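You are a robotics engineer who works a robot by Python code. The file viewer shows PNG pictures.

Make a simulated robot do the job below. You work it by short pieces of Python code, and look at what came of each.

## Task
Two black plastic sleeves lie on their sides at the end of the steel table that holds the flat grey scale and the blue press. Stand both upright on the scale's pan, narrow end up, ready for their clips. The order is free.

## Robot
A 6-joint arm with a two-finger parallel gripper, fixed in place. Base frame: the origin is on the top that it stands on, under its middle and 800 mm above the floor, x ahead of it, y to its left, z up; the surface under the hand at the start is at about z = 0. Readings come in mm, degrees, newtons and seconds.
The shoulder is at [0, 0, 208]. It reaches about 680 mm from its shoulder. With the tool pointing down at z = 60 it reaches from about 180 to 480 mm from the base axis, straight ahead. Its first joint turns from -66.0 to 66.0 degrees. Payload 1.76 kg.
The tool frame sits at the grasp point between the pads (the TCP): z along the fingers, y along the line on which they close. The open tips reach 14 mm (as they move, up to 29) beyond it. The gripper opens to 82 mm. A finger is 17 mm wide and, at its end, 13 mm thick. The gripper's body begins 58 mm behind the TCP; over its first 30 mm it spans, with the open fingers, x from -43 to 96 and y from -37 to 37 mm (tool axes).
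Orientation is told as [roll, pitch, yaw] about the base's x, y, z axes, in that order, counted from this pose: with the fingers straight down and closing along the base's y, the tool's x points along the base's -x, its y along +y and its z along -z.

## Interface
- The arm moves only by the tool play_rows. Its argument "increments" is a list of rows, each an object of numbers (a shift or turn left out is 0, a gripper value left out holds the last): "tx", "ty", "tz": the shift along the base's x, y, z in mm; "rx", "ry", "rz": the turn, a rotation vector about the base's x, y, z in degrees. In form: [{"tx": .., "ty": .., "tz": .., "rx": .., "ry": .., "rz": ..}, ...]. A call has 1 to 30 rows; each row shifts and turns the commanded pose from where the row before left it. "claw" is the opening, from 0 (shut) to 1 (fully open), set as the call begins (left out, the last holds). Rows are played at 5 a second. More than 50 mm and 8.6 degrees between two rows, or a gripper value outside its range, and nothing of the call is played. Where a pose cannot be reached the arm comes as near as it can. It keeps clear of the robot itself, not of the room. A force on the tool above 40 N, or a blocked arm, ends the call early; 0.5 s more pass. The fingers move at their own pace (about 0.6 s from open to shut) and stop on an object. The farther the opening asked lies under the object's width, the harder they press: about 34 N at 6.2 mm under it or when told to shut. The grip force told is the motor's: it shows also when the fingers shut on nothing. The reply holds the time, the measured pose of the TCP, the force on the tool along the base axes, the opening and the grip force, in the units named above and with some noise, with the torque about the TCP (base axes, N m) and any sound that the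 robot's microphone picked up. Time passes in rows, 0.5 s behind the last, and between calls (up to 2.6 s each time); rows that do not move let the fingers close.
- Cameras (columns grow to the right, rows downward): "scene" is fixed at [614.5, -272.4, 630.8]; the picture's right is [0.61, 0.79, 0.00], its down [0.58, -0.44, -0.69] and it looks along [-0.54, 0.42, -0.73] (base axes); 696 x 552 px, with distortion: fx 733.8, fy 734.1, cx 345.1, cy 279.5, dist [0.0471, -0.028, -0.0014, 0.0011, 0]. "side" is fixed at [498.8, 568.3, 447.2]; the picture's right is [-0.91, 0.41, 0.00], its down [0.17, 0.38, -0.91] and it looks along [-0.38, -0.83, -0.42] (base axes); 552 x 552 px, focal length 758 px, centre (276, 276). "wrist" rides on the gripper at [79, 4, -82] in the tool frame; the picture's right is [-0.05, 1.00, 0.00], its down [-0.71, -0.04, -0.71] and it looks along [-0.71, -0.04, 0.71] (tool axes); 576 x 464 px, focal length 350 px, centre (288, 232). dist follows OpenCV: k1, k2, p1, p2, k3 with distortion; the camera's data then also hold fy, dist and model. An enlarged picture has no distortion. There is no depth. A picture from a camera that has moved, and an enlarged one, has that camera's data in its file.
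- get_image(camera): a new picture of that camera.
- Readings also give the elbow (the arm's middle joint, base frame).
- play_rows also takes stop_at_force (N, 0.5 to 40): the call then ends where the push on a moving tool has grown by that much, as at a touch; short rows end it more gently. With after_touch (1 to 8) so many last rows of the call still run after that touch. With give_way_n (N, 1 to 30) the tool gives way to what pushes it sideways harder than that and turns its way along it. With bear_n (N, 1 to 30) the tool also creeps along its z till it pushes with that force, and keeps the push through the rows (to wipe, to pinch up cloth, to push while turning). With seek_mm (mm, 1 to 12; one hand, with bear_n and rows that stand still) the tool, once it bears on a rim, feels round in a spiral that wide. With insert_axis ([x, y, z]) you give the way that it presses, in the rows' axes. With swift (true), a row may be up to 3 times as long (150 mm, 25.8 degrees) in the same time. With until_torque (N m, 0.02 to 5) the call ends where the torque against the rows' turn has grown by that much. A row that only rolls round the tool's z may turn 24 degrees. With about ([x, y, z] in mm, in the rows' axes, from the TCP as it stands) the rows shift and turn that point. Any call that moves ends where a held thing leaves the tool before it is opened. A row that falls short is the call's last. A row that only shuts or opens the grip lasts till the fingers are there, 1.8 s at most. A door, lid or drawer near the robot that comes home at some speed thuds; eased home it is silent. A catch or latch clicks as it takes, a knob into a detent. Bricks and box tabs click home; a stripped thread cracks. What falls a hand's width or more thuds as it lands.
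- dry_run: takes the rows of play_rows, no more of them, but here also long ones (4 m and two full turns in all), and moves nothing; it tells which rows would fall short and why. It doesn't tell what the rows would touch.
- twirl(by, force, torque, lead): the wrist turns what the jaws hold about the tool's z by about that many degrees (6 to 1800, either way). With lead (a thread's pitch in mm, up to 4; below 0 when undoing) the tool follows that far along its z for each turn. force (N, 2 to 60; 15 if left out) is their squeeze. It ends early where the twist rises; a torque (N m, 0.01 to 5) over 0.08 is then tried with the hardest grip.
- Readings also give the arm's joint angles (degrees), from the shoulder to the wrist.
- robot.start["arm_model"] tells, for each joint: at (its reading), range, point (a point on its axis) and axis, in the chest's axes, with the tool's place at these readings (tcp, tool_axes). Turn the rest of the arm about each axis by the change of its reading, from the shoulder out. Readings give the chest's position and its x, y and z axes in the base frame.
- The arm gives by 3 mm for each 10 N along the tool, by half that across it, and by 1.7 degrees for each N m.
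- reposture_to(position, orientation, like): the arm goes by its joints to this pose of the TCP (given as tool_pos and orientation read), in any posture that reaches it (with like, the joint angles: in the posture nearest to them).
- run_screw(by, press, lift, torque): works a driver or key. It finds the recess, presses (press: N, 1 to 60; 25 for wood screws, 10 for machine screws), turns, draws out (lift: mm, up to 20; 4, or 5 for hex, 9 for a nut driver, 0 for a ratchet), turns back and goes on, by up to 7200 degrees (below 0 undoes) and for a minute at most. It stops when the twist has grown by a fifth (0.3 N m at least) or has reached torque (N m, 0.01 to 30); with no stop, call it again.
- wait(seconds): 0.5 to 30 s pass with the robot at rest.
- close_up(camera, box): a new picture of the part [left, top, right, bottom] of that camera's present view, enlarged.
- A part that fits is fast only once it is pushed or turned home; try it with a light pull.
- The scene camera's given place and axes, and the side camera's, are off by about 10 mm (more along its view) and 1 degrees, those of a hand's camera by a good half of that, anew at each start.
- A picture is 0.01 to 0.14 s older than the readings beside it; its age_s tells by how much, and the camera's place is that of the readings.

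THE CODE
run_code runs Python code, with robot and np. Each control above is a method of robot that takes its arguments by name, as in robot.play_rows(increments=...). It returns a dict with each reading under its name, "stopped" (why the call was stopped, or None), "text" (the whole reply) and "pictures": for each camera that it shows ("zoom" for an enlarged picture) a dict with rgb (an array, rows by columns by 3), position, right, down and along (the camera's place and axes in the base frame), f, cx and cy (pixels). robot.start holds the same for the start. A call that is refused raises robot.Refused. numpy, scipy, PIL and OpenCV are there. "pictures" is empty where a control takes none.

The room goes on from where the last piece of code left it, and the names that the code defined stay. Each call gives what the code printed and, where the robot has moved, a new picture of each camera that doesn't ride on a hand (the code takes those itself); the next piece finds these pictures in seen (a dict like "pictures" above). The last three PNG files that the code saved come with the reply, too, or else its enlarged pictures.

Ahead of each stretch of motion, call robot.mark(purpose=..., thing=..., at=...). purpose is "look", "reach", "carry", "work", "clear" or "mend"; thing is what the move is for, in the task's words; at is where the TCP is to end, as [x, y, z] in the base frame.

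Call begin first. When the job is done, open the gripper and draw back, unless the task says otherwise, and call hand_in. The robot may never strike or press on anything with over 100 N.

Request:
begin()

```text
The code runs in /workdir/runs/start0.
t: 0.0
tool_pos: [289.7, 29.7, 223.9]
orientation: [0.0, 0.0, -0.1]
force: [-0.1, -0.2, -0.2]
ft_torque: [-0.01, -0.02, 0.04]
opening: 81.5
finger_force: 0.0
joint angles: [-5.7, 4.1, 0.0, 95.6, 0.0, 80.3, 5.8]
elbow: [40.6, 2.4, 435.9]
chest position: [-0.7, -1.2, 207.3]
chest axes: [[1.0, 0.0, 0.0], [0.0, 1.0, 0.0], [0.0, 0.0, 1.0]]
at 0 s; pictures: scene, side
```

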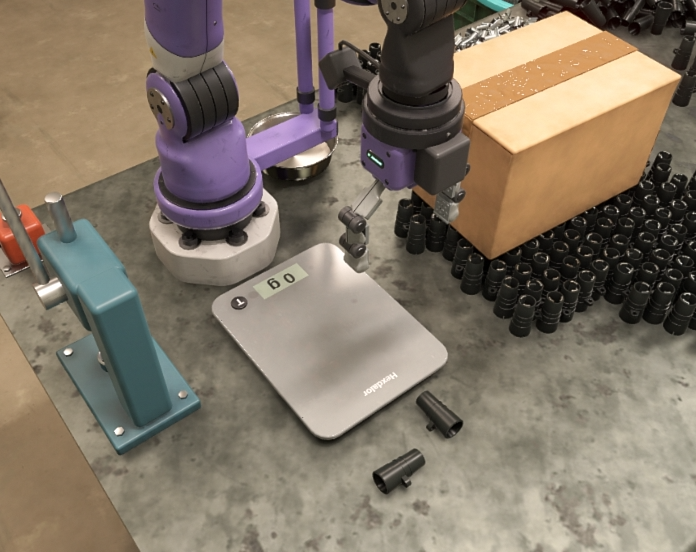

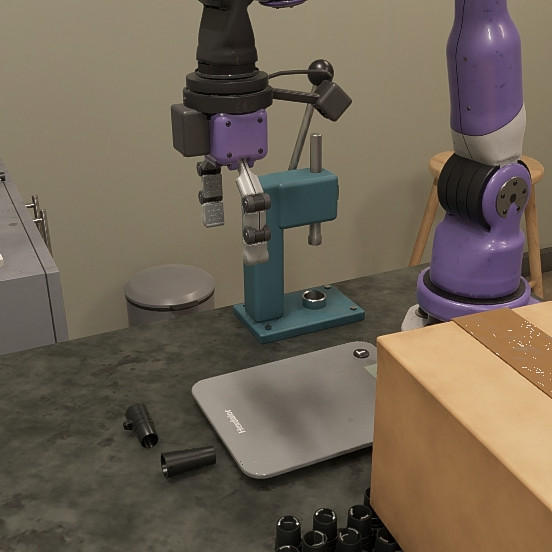

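```python
import numpy as np, json
from PIL import Image
print({k:(v if k!='pictures' else list(v)) for k,v in robot.start.items()})
z1=robot.close_up(camera='scene',box=[360,380,480,500])
z2=robot.close_up(camera='side',box=[110,385,230,505])
w=robot.get_image(camera='wrist')
Image.fromarray(z1['pictures']['zoom']['rgb']).save('z1.png')
Image.fromarray(z2['pictures']['zoom']['rgb']).save('z2.png')
Image.fromarray(w['pictures']['wrist']['rgb']).save('w.png')
for p in (z1['pictures']['zoom'],z2['pictures']['zoom'],w['pictures']['wrist']):
    print({k:(v if k!='rgb' else v.shape) for k,v in p.items()})
```

```text
{'stopped': None, 'text': 't: 0.0\ntool_pos: [289.7, 29.7, 223.9]\norientation: [0.0, 0.0, -0.1]\nforce: [-0.1, -0.2, -0.2]\nft_torque: [-0.01, -0.02, 0.04]\nopening: 81.5\nfinger_force: 0.0\njoint angles: [-5.7, 4.1, 0.0, 95.6, 0.0, 80.3, 5.8]\nelbow: [40.6, 2.4, 435.9]\nchest position: [-0.7, -1.2, 207.3]\nchest axes: [[1.0, 0.0, 0.0], [0.0, 1.0, 0.0], [0.0, 0.0, 1.0]]', 't': 0.0, 'tool_pos': [289.7, 29.7, 223.9], 'orientation': [0.0, 0.0, -0.1], 'force': [-0.1, -0.2, -0.2], 'ft_torque': [-0.01, -0.02, 0.04], 'opening': 81.5, 'finger_force': 0.0, 'joint angles': [-5.7, 4.1, 0.0, 95.6, 0.0, 80.3, 5.8], 'elbow': [40.6, 2.4, 435.9], 'chest position': [-0.7, -1.2, 207.3], 'chest axes': [[1.0, 0.0, 0.0], [0.0, 1.0, 0.0], [0.0, 0.0, 1.0]], 'pictures': ['scene', 'wrist', 'side'], 'arm_model': {'at': [-5.74, 4.08, 0.0, 95.61, -0.03, 80.31, 5.77], 'range': [[-64.0, 64.0], [-84.0, 118.0], [0.0, 0.0], [2.0, 147.0], [-84.0, 84.0], [-115.0, 115.0], [-172.0, 172.0]], 'point': [[0.0, 0.0, -108.0], [0.0, 0.0, 0.0], [4.9, 0.5, 69.0], [40.9, 4.1, 228.1], [239.2, 24.0, 219.2], [289.8, 29.1, 210.5], [289.8, 29.1, 149.5]], 'axis': [[0.0, 0.0, -1.0], [-0.0999, 0.995, 0.0], [0.0, 0.0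, 0.0], [-0.0999, 0.995, 0.0], [-0.1675, -0.0168, -0.9857], [-0.1005, 0.9949, 0.0001], [0.0001, 0.0001, -1.0]], 'slides': [False, False, False, False, False, False, False], 'tcp': [289.8, 29.2, 16.1], 'tool_axes': [[-1.0, 0.0, -0.0001], [0.0, 1.0, 0.0001], [0.0001, 0.0001, -1.0]]}}
{'position': array([ 614.5, -272.4,  630.8]), 'right': array([0.6109, 0.7917, 0.    ]), 'down': array([ 0.5751, -0.4438, -0.6873]), 'along': array([-0.5441,  0.4199, -0.7264]), 'f': 3371.9, 'cx': 4.8, 'cy': -461.0, 'age_s': 0.049, 'rgb': (549, 696, 3)}
{'position': array([498.8, 568.3, 447.2]), 'right': array([-0.9099,  0.4148,  0.    ]), 'down': array([ 0.1743,  0.3825, -0.9074]), 'along': array([-0.3764, -0.8256, -0.4203]), 'f': 3488.2, 'cx': 763.6, 'cy': -501.4, 'age_s': 0.052, 'rgb': (552, 552, 3)}
{'position': array([212.9,  31.4, 307.1]), 'right': array([5.430e-02, 9.985e-01, 8.000e-04]), 'down': array([ 0.7067, -0.039 ,  0.7066]), 'along': array([ 0.7056, -0.0379, -0.7077]), 'f': 349.6, 'cx': 288.0, 'cy': 232.0, 'age_s': 0.047, 'rgb': (464, 576, 3)}
at 0 s; pictures: z1.png, z2.png, w.png
```

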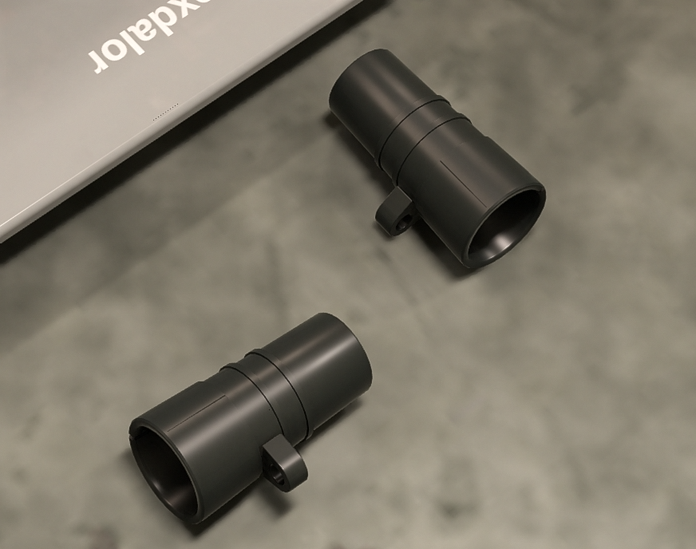

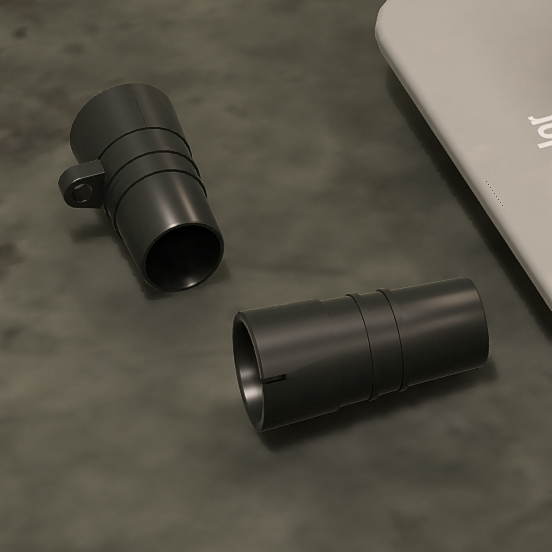

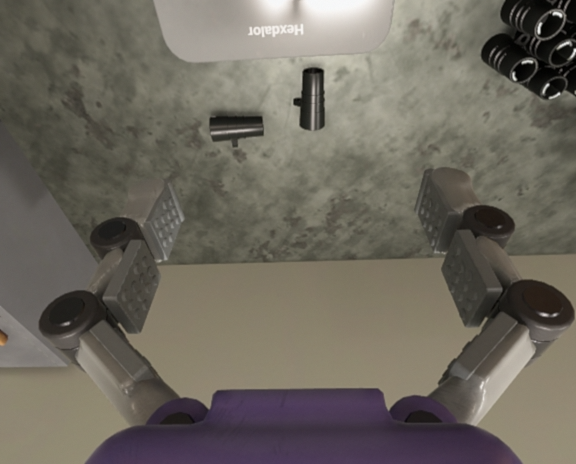

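```python
zw=robot.close_up(camera='wrist',box=[195,50,345,170])
Image.fromarray(zw['pictures']['zoom']['rgb']).save('zw.png')
zs=robot.close_up(camera='scene',box=[195,230,470,450])
Image.fromarray(zs['pictures']['zoom']['rgb']).save('zs.png')
zd=robot.close_up(camera='side',box=[180,310,390,520])
Image.fromarray(zd['pictures']['zoom']['rgb']).save('zd.png')
for p in (zw,zs,zd):
    print({k:(v if k!='rgb' else v.shape) for k,v in p['pictures']['zoom'].items()})
```

```text
{'position': array([212.9,  31.4, 307.1]), 'right': array([5.430e-02, 9.985e-01, 8.000e-04]), 'down': array([ 0.7067, -0.039 ,  0.7066]), 'along': array([ 0.7056, -0.0379, -0.7077]), 'f': 1342.3, 'cx': 357.1, 'cy': 700.5, 'age_s': 0.047, 'rgb': (464, 576, 3)}
{'position': array([ 614.5, -272.4,  630.8]), 'right': array([0.6109, 0.7917, 0.    ]), 'down': array([ 0.5751, -0.4438, -0.6873]), 'along': array([-0.5441,  0.4199, -0.7264]), 'f': 1834.0, 'cx': 379.5, 'cy': 123.6, 'age_s': 0.049, 'rgb': (549, 696, 3)}
{'position': array([498.8, 568.3, 447.2]), 'right': array([-0.9099,  0.4148,  0.    ]), 'down': array([ 0.1743,  0.3825, -0.9074]), 'along': array([-0.3764, -0.8256, -0.4203]), 'f': 1993.3, 'cx': 252.3, 'cy': -89.4, 'age_s': 0.052, 'rgb': (552, 552, 3)}
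at 0 s; pictures: zw.png, zs.png, zd.png
```

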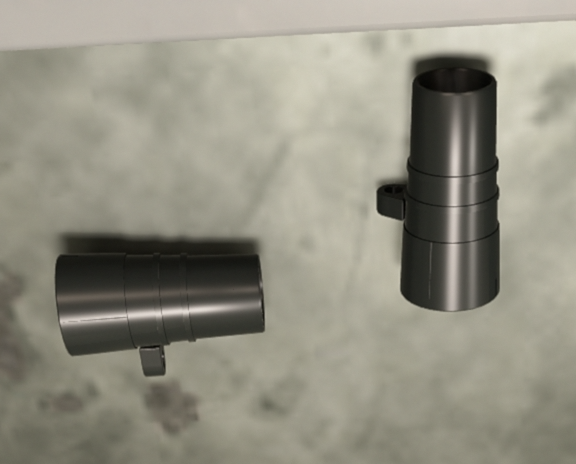

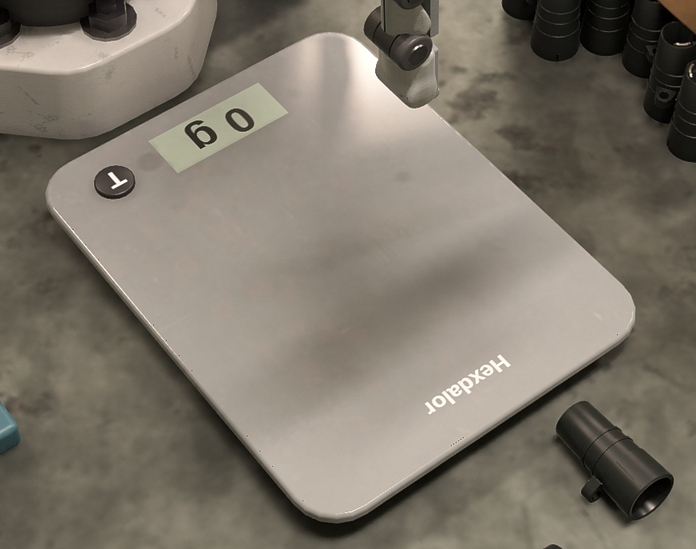

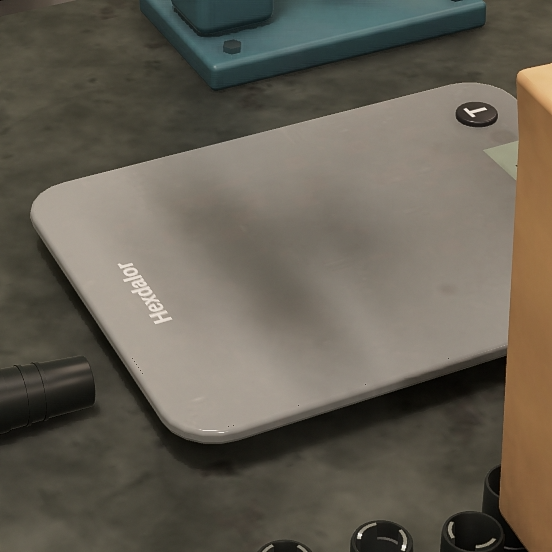

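```python
def ray(p,u,v):
    d=np.array(p['along'])+np.array(p['right'])*(u-p['cx'])/p['f']+np.array(p['down'])*(v-p['cy'])/p['f']
    return np.array(p['position'],float),d/np.linalg.norm(d)
def onz(p,u,v,z):
    o,d=ray(p,u,v); return o+d*(z-o[2])/d[2]
def proj(p,X):
    X=np.asarray(X,float)-p['position']
    zz=X@p['along']
    return np.stack([p['cx']+p['f']*(X@p['right'])/zz,p['cy']+p['f']*(X@p['down'])/zz],-1)
def tri(*obs):
    A=np.zeros((3,3));b=np.zeros(3);R=[]
    for p,u,v in obs:
        o,d=ray(p,u,v);M=np.eye(3)-np.outer(d,d);A+=M;b+=M@o;R.append((o,M))
    X=np.linalg.solve(A,b)
    return X.round(1),[round(float(np.linalg.norm(M@(X-o))),1) for o,M in R]
Z1,Z2,ZW,ZS,ZD=[q['pictures']['zoom'] for q in (z1,z2,zw,zs,zd)]
np.set_printoptions(precision=2,suppress=True)
print('A wide',tri((Z1,507,227),(Z2,247,371),(ZW,450,290)))
print('A narrow',tri((Z1,360,82),(Z2,478,322),(ZW,454,81)))
print('B wide',tri((Z1,166,472),(Z2,118,121),(ZW,63,305)))
print('B narrow',tri((Z1,343,355),(Z2,184,257),(ZW,260,293)))
print('T',tri((ZS,115,180),(ZD,477,112)))
print('H',tri((ZS,503,363),(ZD,162,320)))
print('r',tri((ZS,431,408),(ZD,126,265)))
print('spot',tri((ZS,403,177),(ZD,447,289)))
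for n,P,pts in (('scene',Z1,[(507,227),(360,82),(166,472),(343,355)]),('side',Z2,[(247,371),(478,322),(118,121),(184,257)]),('wrist',ZW,[(450,290),(454,81),(63,305),(260,293)])):
    print(n,[onz(P,*q,12).round(1) for q in pts])
for q in [(35,190),(330,20),(650,320),(330,535),(115,180),(178,172),(288,112)]:
    print(onz(ZS,*q,18))
```

```text
A wide (array([370.7,  44.8,  15.8]), [5.2, 4.1, 2.0])
A narrow (array([323.9,  46.1,  13.4]), [4.7, 3.5, 2.0])
B wide (array([370.4, -47.5,  14.3]), [4.5, 3.6, 2.1])
B narrow (array([370.7,  -0.4,  11.4]), [5.0, 4.2, 1.5])
T (array([120.6, -37.4,  28.7]), [0.8, 0.8])
H (array([293.5,  36.6,  24.7]), [2.9, 2.9])
r (array([292.6,  -0. ,  24.2]), [2.8, 2.8])
spot (array([194. ,  64.7,  28. ]), [0.8, 0.8])
scene [array([374.8,  47. ,  12. ]), array([328.3,  46.8,  12. ]), array([374.3, -46.3,  12. ]), array([376.3,  -0.7,  12. ])]
side [array([365.6,  36.2,  12. ]), array([319.9,  40.7,  12. ]), array([366.6, -55.2,  12. ]), array([366.8,  -3.4,  12. ])]
wrist [array([370.5,  45.2,  12. ]), array([322.3,  46.3,  12. ]), array([369.3, -47.6,  12. ]), array([368.8,  -0.1,  12. ])]
[ 94.08 -64.31  18.  ]
[ 85.92 105.13  18.  ]
[313.91 102.28  18.  ]
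[314.16 -64.34  18.  ]
[110.74 -32.97  18.  ]
[123.92  -8.03  18.  ]
[123.77  52.83  18.  ]
at 0 s; pictures: none, as the robot has not moved
```

```python
g1=robot.close_up(camera='side',box=[160,50,370,280])['pictures']['zoom']
g2=robot.close_up(camera='side',box=[180,155,295,270])['pictures']['zoom']
g3=robot.close_up(camera='scene',box=[325,160,480,283])['pictures']['zoom']
for n,p in (('g1',g1),('g2',g2),('g3',g3)):
    im=Image.fromarray(p['rgb']); im.resize((im.width*2,im.height*2),Image.LANCZOS).save(n+'.png')
    print({k:(v if k!='rgb' else v.shape) for k,v in p.items()})
```

```text
{'position': array([498.8, 568.3, 447.2]), 'right': array([-0.91,  0.41,  0.  ]), 'down': array([ 0.17,  0.38, -0.91]), 'along': array([-0.38, -0.83, -0.42]), 'f': 1819.9, 'cx': 302.4, 'cy': 542.4, 'age_s': 0.052, 'rgb': (552, 552, 3)}
{'position': array([498.8, 568.3, 447.2]), 'right': array([-0.91,  0.41,  0.  ]), 'down': array([ 0.17,  0.38, -0.91]), 'along': array([-0.38, -0.83, -0.42]), 'f': 3639.9, 'cx': 460.8, 'cy': 580.8, 'age_s': 0.052, 'rgb': (552, 552, 3)}
{'position': array([ 614.5, -272.4,  630.8]), 'right': array([0.61, 0.79, 0.  ]), 'down': array([ 0.58, -0.44, -0.69]), 'along': array([-0.54,  0.42, -0.73]), 'f': 3281.0, 'cx': 91.9, 'cy': 533.2, 'age_s': 0.049, 'rgb': (549, 696, 3)}
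at 0 s; pictures: g1.png, g2.png, g3.png
```

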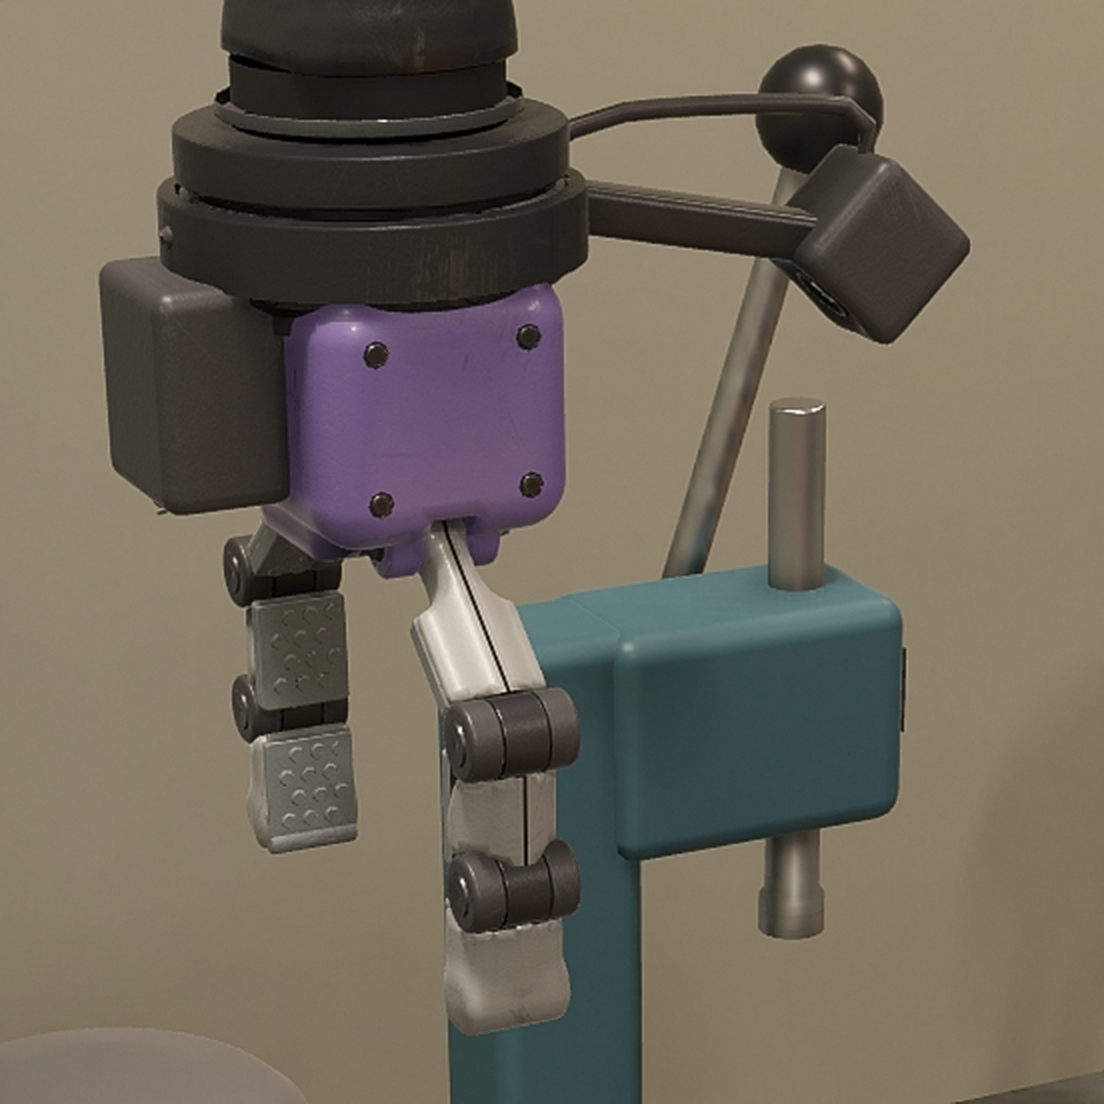

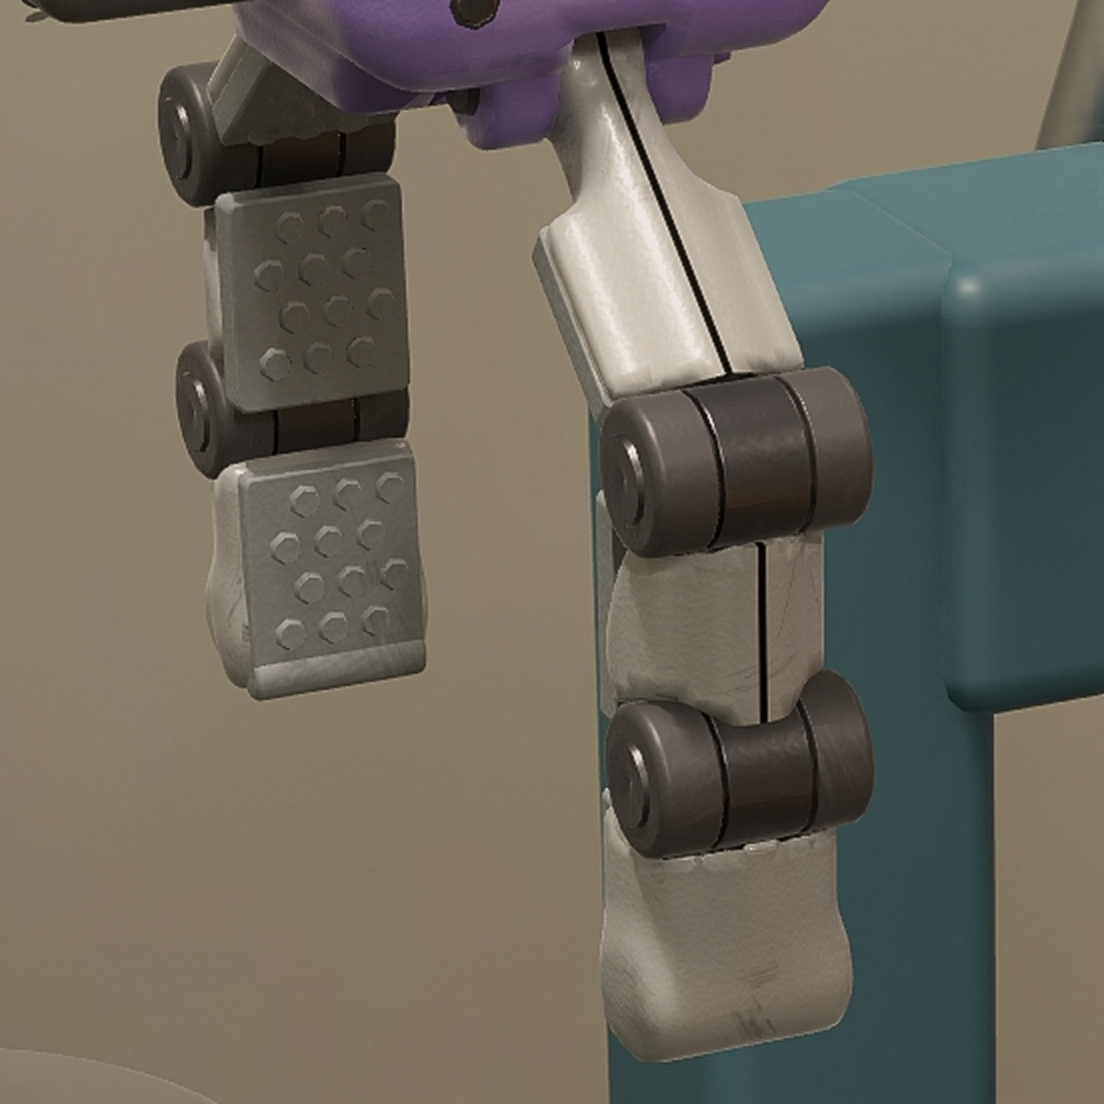

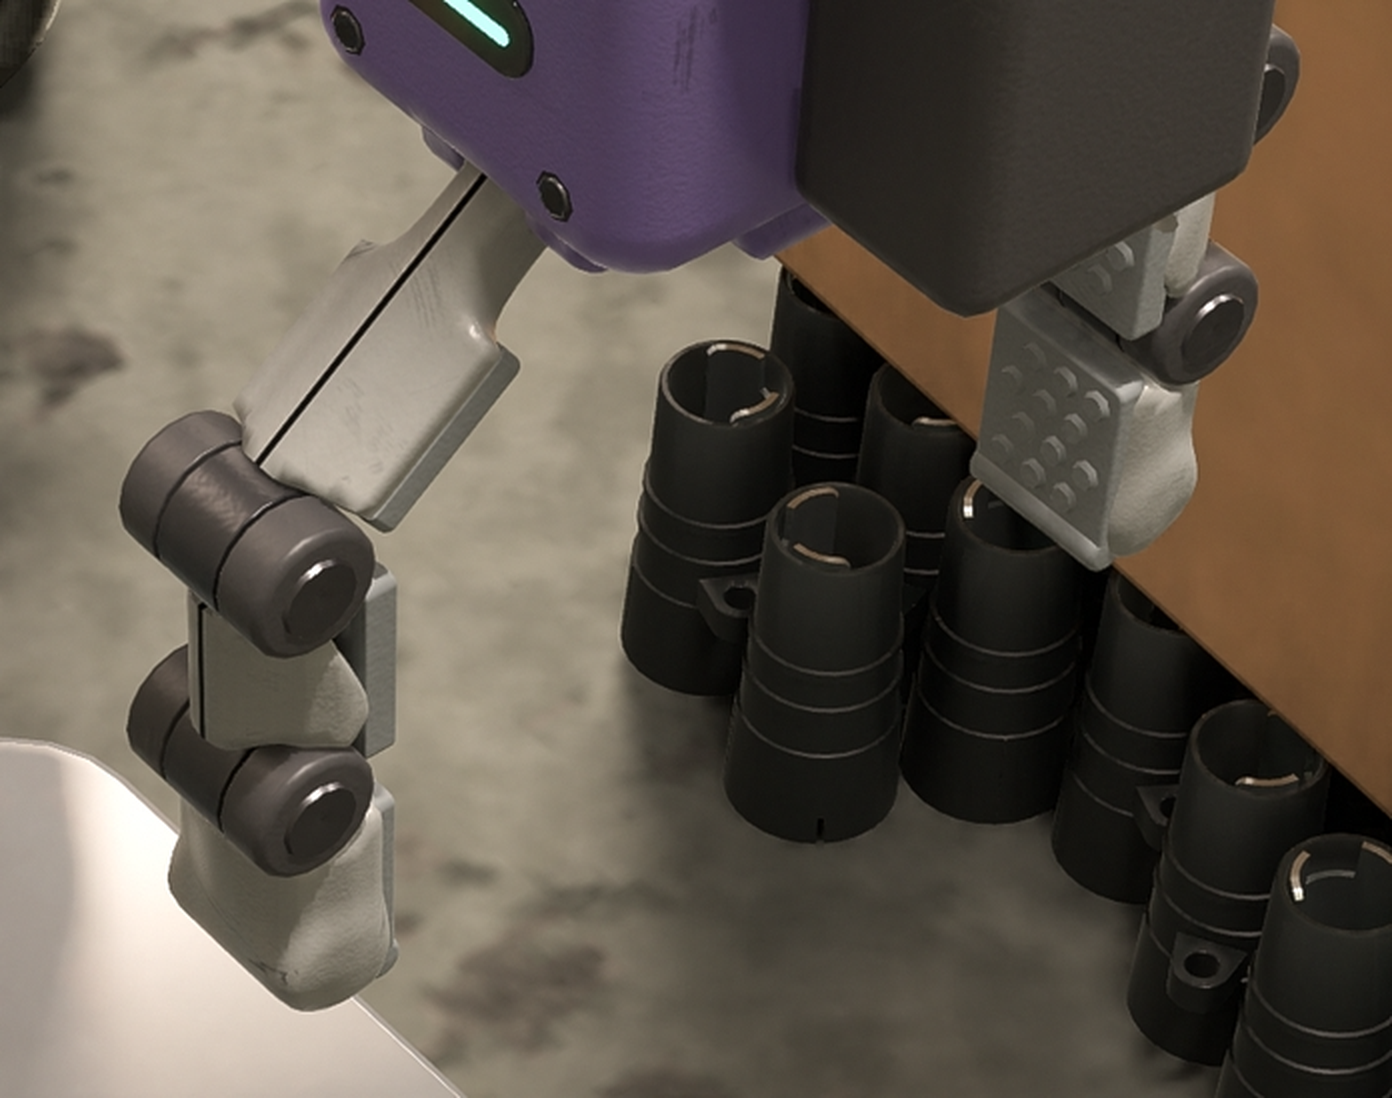

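```python
g4=robot.close_up(camera='wrist',box=[70,160,220,280])['pictures']['zoom']
g5=robot.close_up(camera='wrist',box=[390,150,540,270])['pictures']['zoom']
g6=robot.close_up(camera='wrist',box=[225,0,325,80])['pictures']['zoom']
def save(n,p,s=2):
    im=Image.fromarray(p['rgb'] if isinstance(p,dict) else p); im.resize((int(im.width*s),int(im.height*s)),Image.LANCZOS).save(n+'.png')
for n,p in (('g4',g4),('g5',g5),('g6',g6)):
    save(n,p)
    print({k:(v if k!='rgb' else v.shape) for k,v in p.items()})
for sx in (-1,1):
  for sy in (-1,1):
    X=[289.7+8.5*sx,29.7+40.75*sy,223.9-14]
    print(sx,sy,[ (2*proj(p,X)).round(0) for p in (g2,g3,g4,g5)])
```

```text
{'position': array([212.9,  31.4, 307.1]), 'right': array([0.05, 1.  , 0.  ]), 'down': array([ 0.71, -0.04,  0.71]), 'along': array([ 0.71, -0.04, -0.71]), 'f': 1342.3, 'cx': 837.1, 'cy': 278.1, 'age_s': 0.047, 'rgb': (464, 576, 3)}
{'position': array([212.9,  31.4, 307.1]), 'right': array([0.05, 1.  , 0.  ]), 'down': array([ 0.71, -0.04,  0.71]), 'along': array([ 0.71, -0.04, -0.71]), 'f': 1342.3, 'cx': -391.7, 'cy': 316.5, 'age_s': 0.047, 'rgb': (464, 576, 3)}
{'position': array([212.9,  31.4, 307.1]), 'right': array([0.05, 1.  , 0.  ]), 'down': array([ 0.71, -0.04,  0.71]), 'along': array([ 0.71, -0.04, -0.71]), 'f': 2013.5, 'cx': 362.9, 'cy': 1336.3, 'age_s': 0.047, 'rgb': (464, 576, 3)}
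-1 -1 [array([455., 674.]), array([220., 864.]), array([797., 132.]), array([-1661.,   208.])]
-1 1 [array([ 817., 1002.]), array([889., 499.]), array([2665.,   46.]), array([207., 123.])]
1 -1 [array([278., 702.]), array([337., 970.]), array([896., 418.]), array([-1561.,   494.])]
1 1 [array([ 624., 1037.]), array([1009.,  594.]), array([2591.,  347.]), array([134., 424.])]
at 0 s; pictures: g4.png, g5.png, g6.png
```

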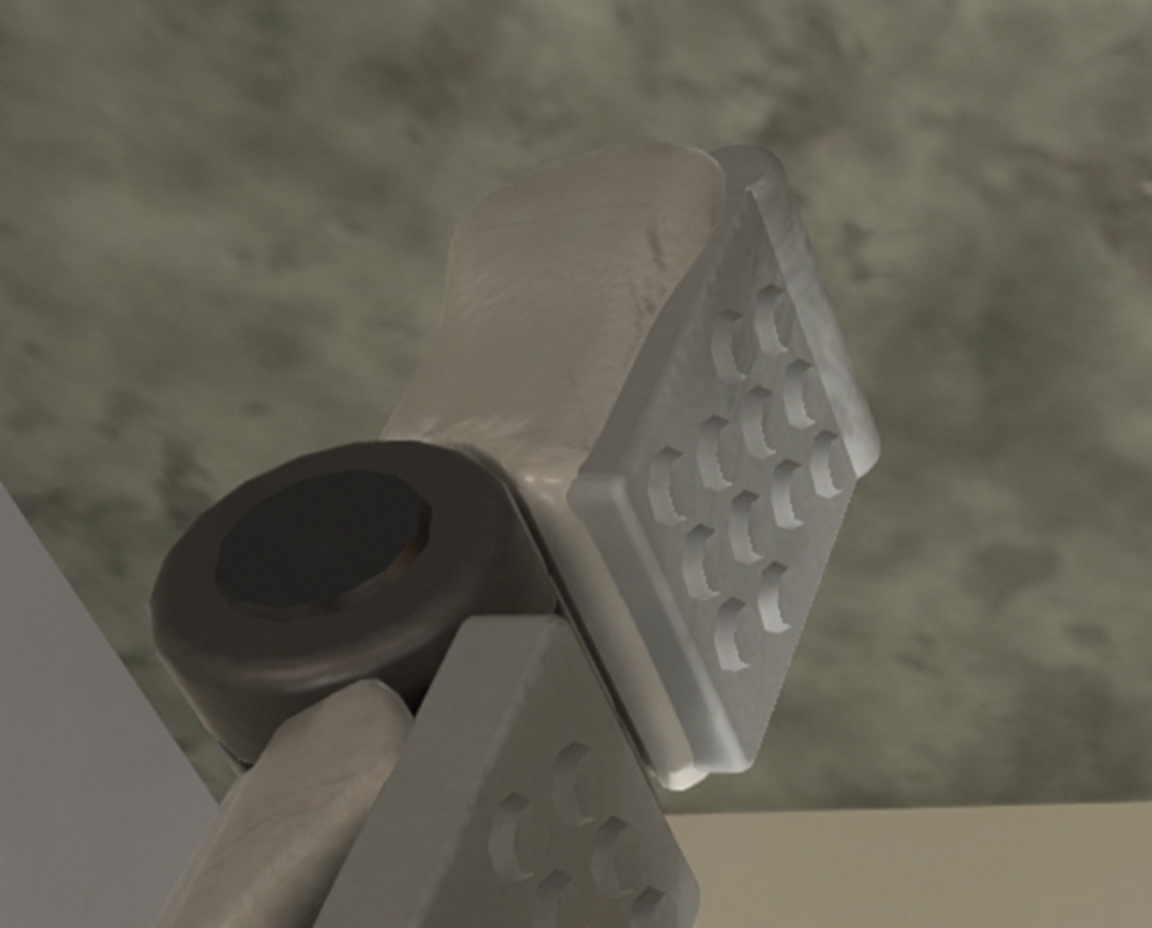

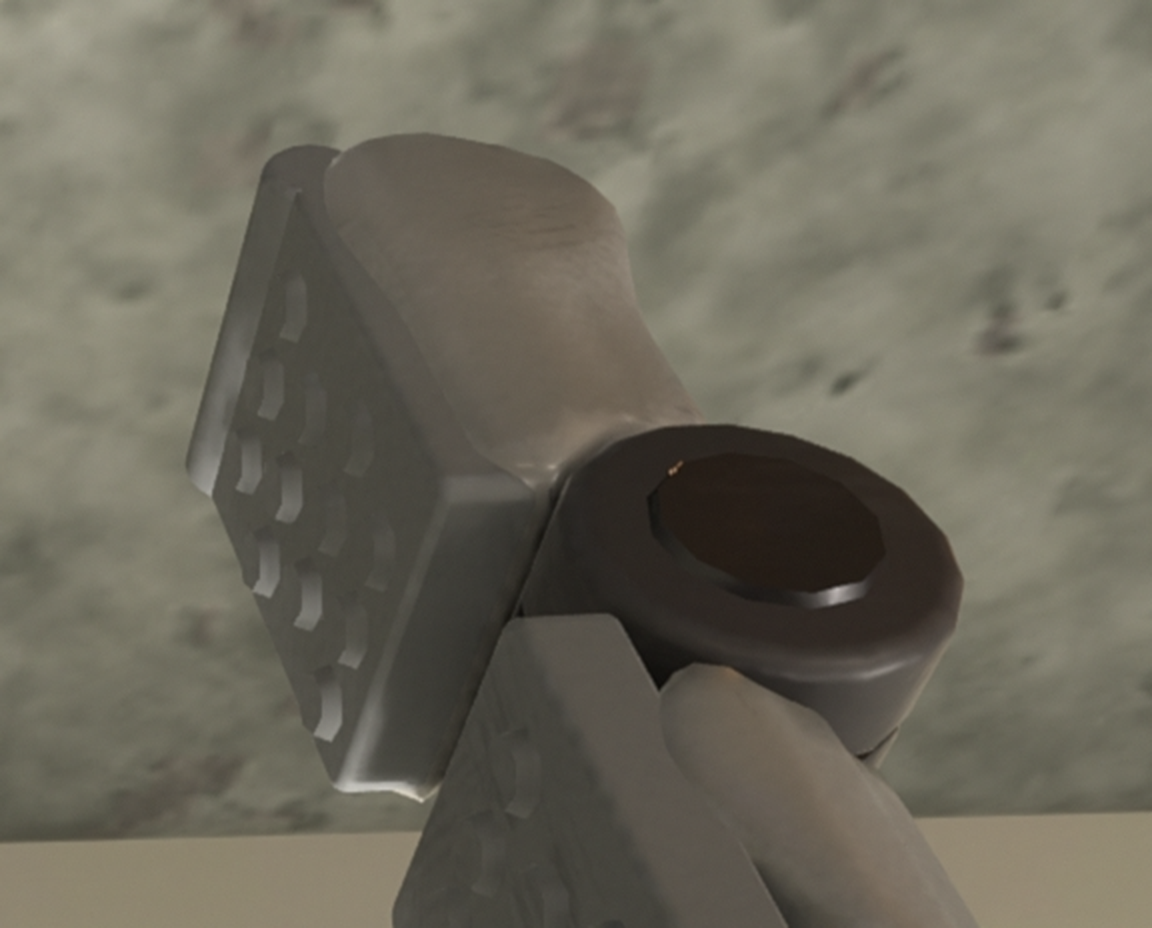

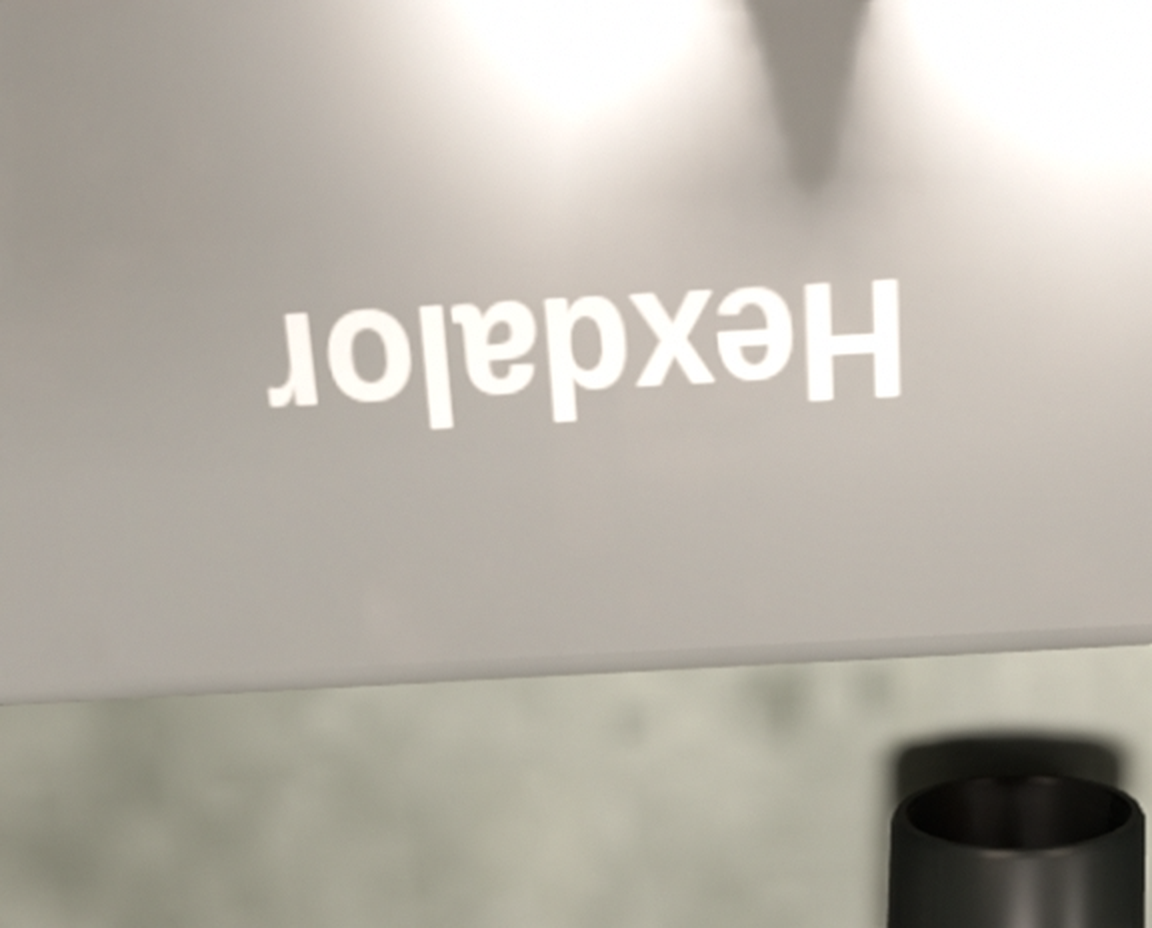

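```python
import cv2
from scipy.spatial.transform import Rotation as Rot
from scipy.optimize import least_squares
def cu(c,b): return robot.close_up(camera=c,box=[int(round(v)) for v in b])['pictures']['zoom']
tS=cu('scene',[280,300,600,552]); tD=cu('side',[40,320,272,552]); tW=cu('wrist',[130,0,470,274])
def rect(p,x0,x1,y0,y1,z,res=0.4):
    xs=np.arange(x0,x1,res); ys=np.arange(y0,y1,res)
    X,Y=np.meshgrid(xs,ys,indexing='ij')
    uv=proj(p,np.stack([X,Y,np.full_like(X,z)],-1)).astype(np.float32)-0.5
    return cv2.remap(p['rgb'],uv[...,0],uv[...,1],cv2.INTER_CUBIC)
ims=[rect(p,270,480,-120,170,0) for p in (tS,tD,tW)]
Image.fromarray(np.concatenate(ims,0)).save('rect.png')
hS=cu('scene',[335,350,431,426]); hD=cu('side',[190,375,282,467])
save('hS',hS);save('hD',hD)
```

```text
at 0 s; pictures: rect.png, hS.png, hD.png
```

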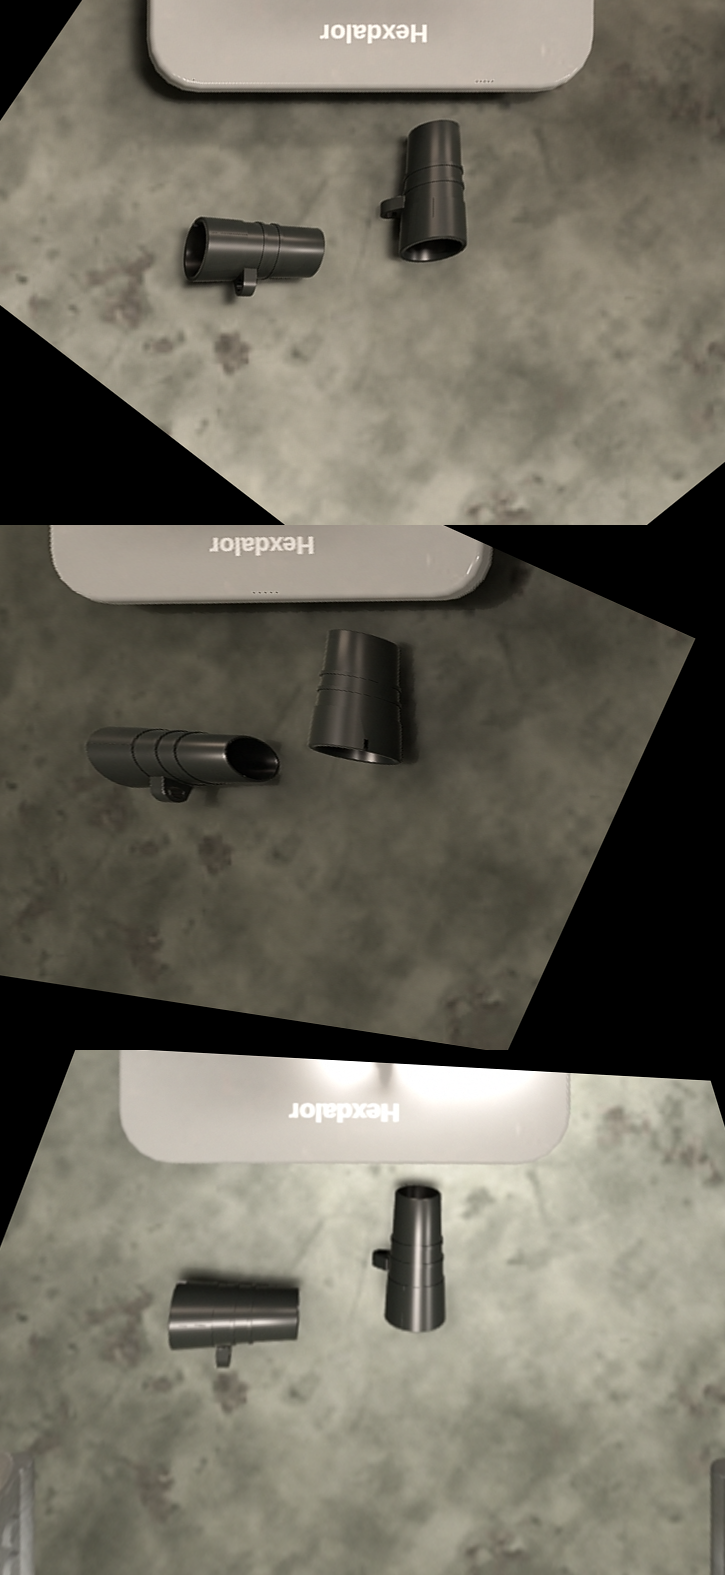

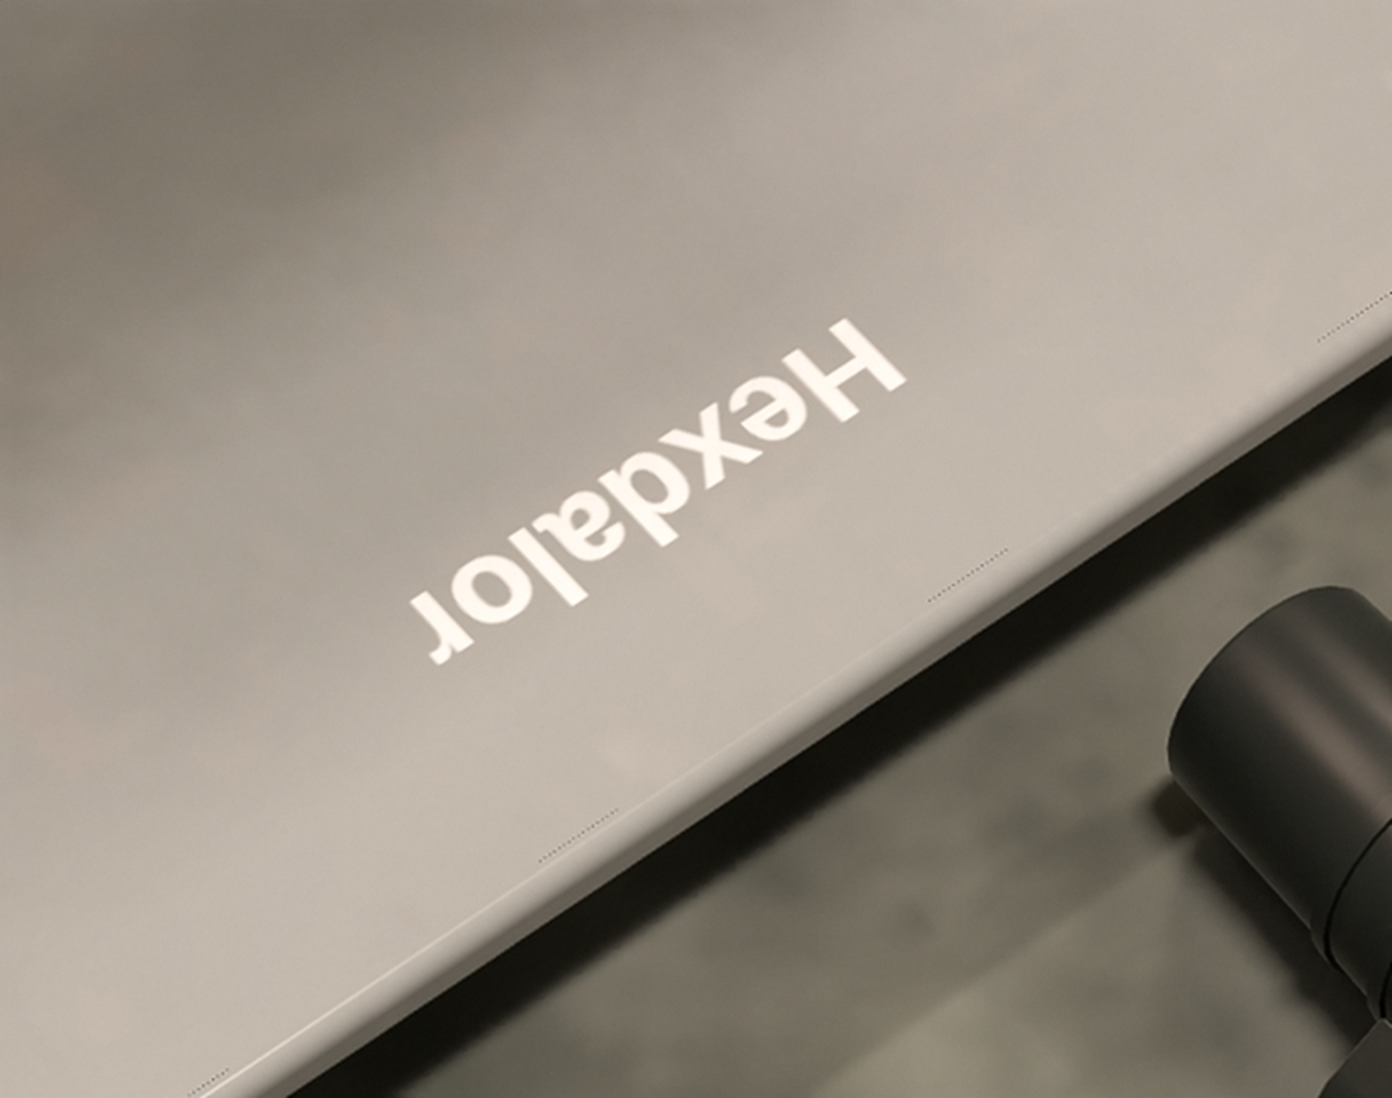

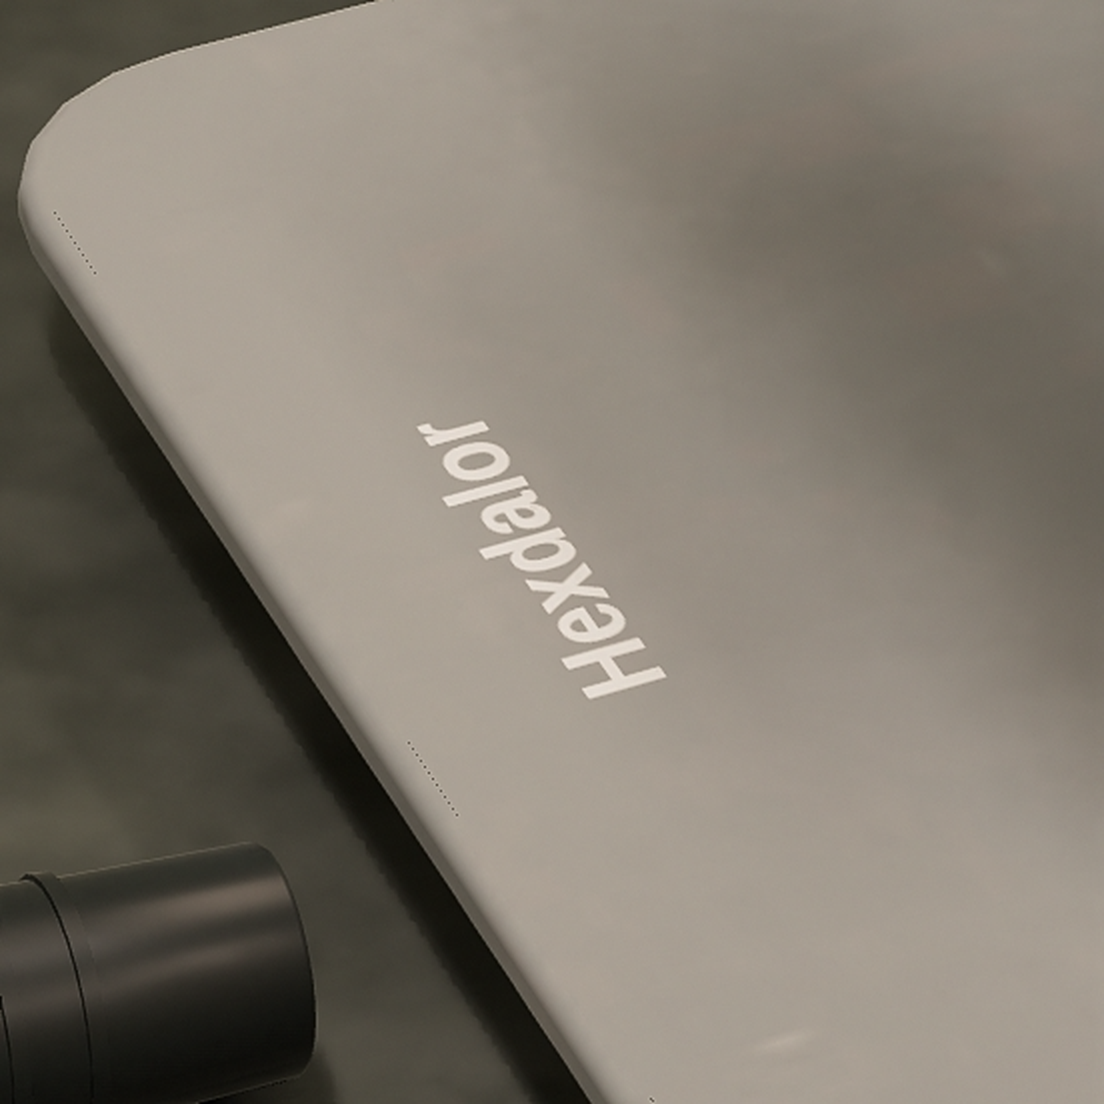

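```python
def hp(im):
    g=cv2.cvtColor(im,cv2.COLOR_RGB2GRAY).astype(np.float32); g=np.log(g+10)
    return cv2.GaussianBlur(g,(0,0),2)-cv2.GaussianBlur(g,(0,0),10)
def match(pa,pb,pts,z=0,half=12,search=12,res=0.4,thr=0.75):
    out={}
    for (x,y) in pts:
        a=rect(pa,x-half-8,x+half+8+1e-6,y-half-8,y+half+8+1e-6,z,res)
        b=rect(pb,x-half-search-8,x+half+search+8+1e-6,y-half-search-8,y+half+search+8+1e-6,z,res)
        m=int(round(8/res))
        if (a[m:-m,m:-m].sum(2)==0).any() or (b[m:-m,m:-m].sum(2)==0).mean()>0.2: continue
        r=cv2.matchTemplate(hp(b)[m:-m,m:-m],hp(a)[m:-m,m:-m],cv2.TM_CCOEFF_NORMED)
        i,j=np.unravel_index(r.argmax(),r.shape)
        if r[i,j]<thr or i in(0,r.shape[0]-1) or j in (0,r.shape[1]-1): continue
        di=0.5*(r[i-1,j]-r[i+1,j])/(r[i-1,j]-2*r[i,j]+r[i+1,j]); dj=0.5*(r[i,j-1]-r[i,j+1])/(r[i,j-1]-2*r[i,j]+r[i,j+1])
        out[(x,y)]=(x+(i+di)*res-search,y+(j+dj)*res-search,float(r[i,j]))
    return out
def free(x,y):
    if x<330 and -115<y<135: return False
    if 300<x<390 and -10<y<82: return False
    if 338<x<405 and -100<y<25: return False
    return True
pts=[(x,y) for x in range(290,480,15) for y in range(-120,180,15) if free(x,y)]
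mD=match(tS,tD,pts); mW=match(tS,tW,pts)
print(len(mD),len(mW))
TAB=[]
for k in pts:
    o=[('scene',tS,*proj(tS,[*k,0]))]
    if k in mD: o.append(('side',tD,*proj(tD,[*mD[k][:2],0])))
    if k in mW: o.append(('wrist',tW,*proj(tW,[*mW[k][:2],0])))
    if len(o)>1: TAB.append(o)
def O(c,p,u,v,s=2): return (c,p,u/s,v/s)
PAN=[[O('scene',hS,849,318),O('side',hD,666,677),O('wrist',g6,898,279)],
     [O('scene',hS,907,381),O('side',hD,590,699),O('wrist',g6,901,396)],
     [O('scene',hS,410,600),O('side',hD,481,420),O('wrist',g6,285,314)],
     [O('scene',hS,581,601),O('side',hD,446,502),O('wrist',g6,442,429)]]
def corr(p,c):
    R=np.stack([p['right'],p['down'],p['along']],1); R2=R@Rot.from_rotvec(np.radians(c[3:6])).as_matrix()
    q=dict(p); q['position']=np.array(p['position'])+R@c[:3]; q['right'],q['down'],q['along']=R2.T
    return q
R0=np.diag([-1.,1,-1])
def Rof(o): return Rot.from_euler('xyz',o,degrees=True).as_matrix()@R0
P0=np.array([289.7,29.7,223.9]); RT0=Rof([0,0,-0.1])
# finger corners: (tool sx, tool sy, kind)
FING=[((1,-1,'t'),O('wrist',g4,622,480)),((-1,-1,'t'),O('wrist',g4,752,765)),((1,-1,'j'),O('wrist',g4,750,188)),((-1,-1,'j'),O('wrist',g4,858,478)),
((1,1,'t'),O('wrist',g5,443,482)),((-1,1,'t'),O('wrist',g5,335,785)),((1,1,'j'),O('wrist',g5,298,192)),((-1,1,'j'),O('wrist',g5,213,497)),
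((-1,-1,'t'),O('side',g2,243,476)),((1,-1,'t'),O('side',g2,414,453)),((-1,-1,'j'),O('side',g2,254,668)),((1,-1,'j'),O('side',g2,423,641)),
((-1,-1,'e'),O('side',g2,257,700)),((1,-1,'e'),O('side',g2,425,673)),
((1,1,'t'),O('scene',g3,998,304)),((-1,1,'t'),O('scene',g3,1122,393)),((1,1,'j'),O('scene',g3,979,452)),((-1,1,'j'),O('scene',g3,1103,547)),
((-1,-1,'k'),O('scene',g3,325,815)),((-1,1,'k'),O('scene',g3,1213,326)),((-1,-1,'k'),O('side',g2,194,416)),((-1,1,'k'),O('side',g2,628,787)),((1,-1,'k'),O('wrist',g4,320,538)),((1,1,'k'),O('wrist',g5,770,522))]
FING=[(k,o,P0,RT0,81.5) for k,o in FING]
CI={'scene':0,'side':6,'wrist':12}
def resid(x,zprior=3):
    r=[]
    C=lambda c,p: corr(p,x[CI[c]:CI[c]+6])
    cache={}
    def CC(c,p):
        if id(p) not in cache: cache[id(p)]=C(c,p)
        return cache[id(p)]
    zt,zp=x[18:20]
    for S,z,s in ((TAB,zt,0.35),(PAN,zp,0.15)):
        for o in S:
            X=np.array([onz(CC(c,p),u,v,z)[:2] for c,p,u,v in o]); r+=list(((X-X.mean(0))/s).ravel())
    hw,yt,yj,ztop,zj,ze,kx,ky,kz=x[20:29]
    for (sx,sy,k),(c,p,u,v),P,RT,op in FING:
        h=op/2
        L={'t':[sx*hw,sy*(h+yt),ztop],'j':[sx*hw,sy*(h+yj),zj],'e':[sx*hw,sy*(h+yj),ze],'k':[sx*kx,sy*(h+ky),kz]}[k]
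        X=P+RT@L; q=CC(c,p); d=(X-q['position'])@q['along']
        r+=list((proj(q,X)-[u,v])*d/q['f']/0.25)
    for c,(st,sr) in (('scene',(8,0.8)),('side',(8,0.8)),('wrist',(4,0.45))):
        r+=list(x[CI[c]:CI[c]+3]/st)+list(x[CI[c]+3:CI[c]+6]/sr)
    r+=[zt/zprior,(hw-8.3)/0.5,(yt-0.7)/1,(yj-0.7)/0.5,(ze-13.8)/0.5]
    return np.array(r)
x0=np.r_[np.zeros(18),0,22,8.3,.5,.5,-9,11,14,12,9,-15]
sol=least_squares(resid,x0,loss='soft_l1'); X=sol.x
sd=np.sqrt(np.diag(np.linalg.inv(sol.jac.T@sol.jac)))
print(X[:18].reshape(3,6),X[18:],sd[12:],np.sqrt(np.mean(sol.fun**2)),np.abs(sol.fun).max())
def K(c,p): return corr(p,X[CI[c]:CI[c]+6])
a,b,c=K('scene',Z1),K('side',Z2),K('wrist',ZW)
print('A wide',tri((a,507,227),(b,247,371),(c,450,290)))
print('A narrow',tri((a,360,82),(b,478,322),(c,454,81)))
print('B wide',tri((a,166,472),(b,118,121),(c,63,305)))
print('B narrow',tri((a,343,355),(b,184,257),(c,260,293)))
print('T',tri((K('scene',ZS),115,180),(K('side',ZD),477,112)),'spot',tri((K('scene',ZS),403,177),(K('side',ZD),447,289)))
print(sol.fun[-23-48:])
```

```text
45 97
[[ -5.    -7.44  20.07  -0.76  -0.01  -0.18]
 [ -1.12   1.72 -12.32   0.04   0.32   0.82]
 [  0.31  -0.6    4.43   0.24  -0.42  -0.44]] [  2.01  20.29   8.22   0.75   0.49  -7.29  10.64  13.81   9.5   10.02
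 -11.22] [0.25 0.46 1.2  0.07 0.11 0.08 2.04 1.87 0.11 0.41 0.39 0.62 0.56 0.49
 0.22 0.52 0.63] 1.517983297542617 24.337191923659542
A wide (array([368.8,  42.1,  13.7]), [0.2, 0.2, 0.2])
A narrow (array([322.3,  43.4,  10.5]), [0.3, 0.6, 0.4])
B wide (array([368.5, -49. ,  14.4]), [0.4, 0.7, 0.8])
B narrow (array([368.9,  -2.7,  10.3]), [0.4, 0.4, 0.0])
T (array([116.1, -38.3,  22.1]), [0.1, 0.1]) spot (array([189.1,  62.6,  20.2]), [0.2, 0.2])
[ 0.03 -0.    0.06  0.84  0.33 -0.2  -0.25 -0.67  0.17  0.24 -0.2   1.03
  0.   -0.37  0.06 -0.71  0.38  2.09 -0.05  0.57  0.3   0.22 -0.12 -0.4
 -0.18  0.36 -0.36 -0.34  0.4  -1.59  0.47  1.   -0.03 -1.27 -1.06 -0.79
 -1.27  0.75  0.41  0.86 -0.23 -1.24  0.09 -0.75  0.75 -0.16 -0.47  0.13
 -0.62 -0.93  2.51 -0.95 -0.01 -0.23 -0.14  0.22 -1.54  0.04  0.4   1.03
  0.08 -0.15  1.11  0.53 -0.94 -0.98  0.67 -0.16  0.05 -0.43  0.01]
at 0 s; pictures: none, as the robot has not moved
```

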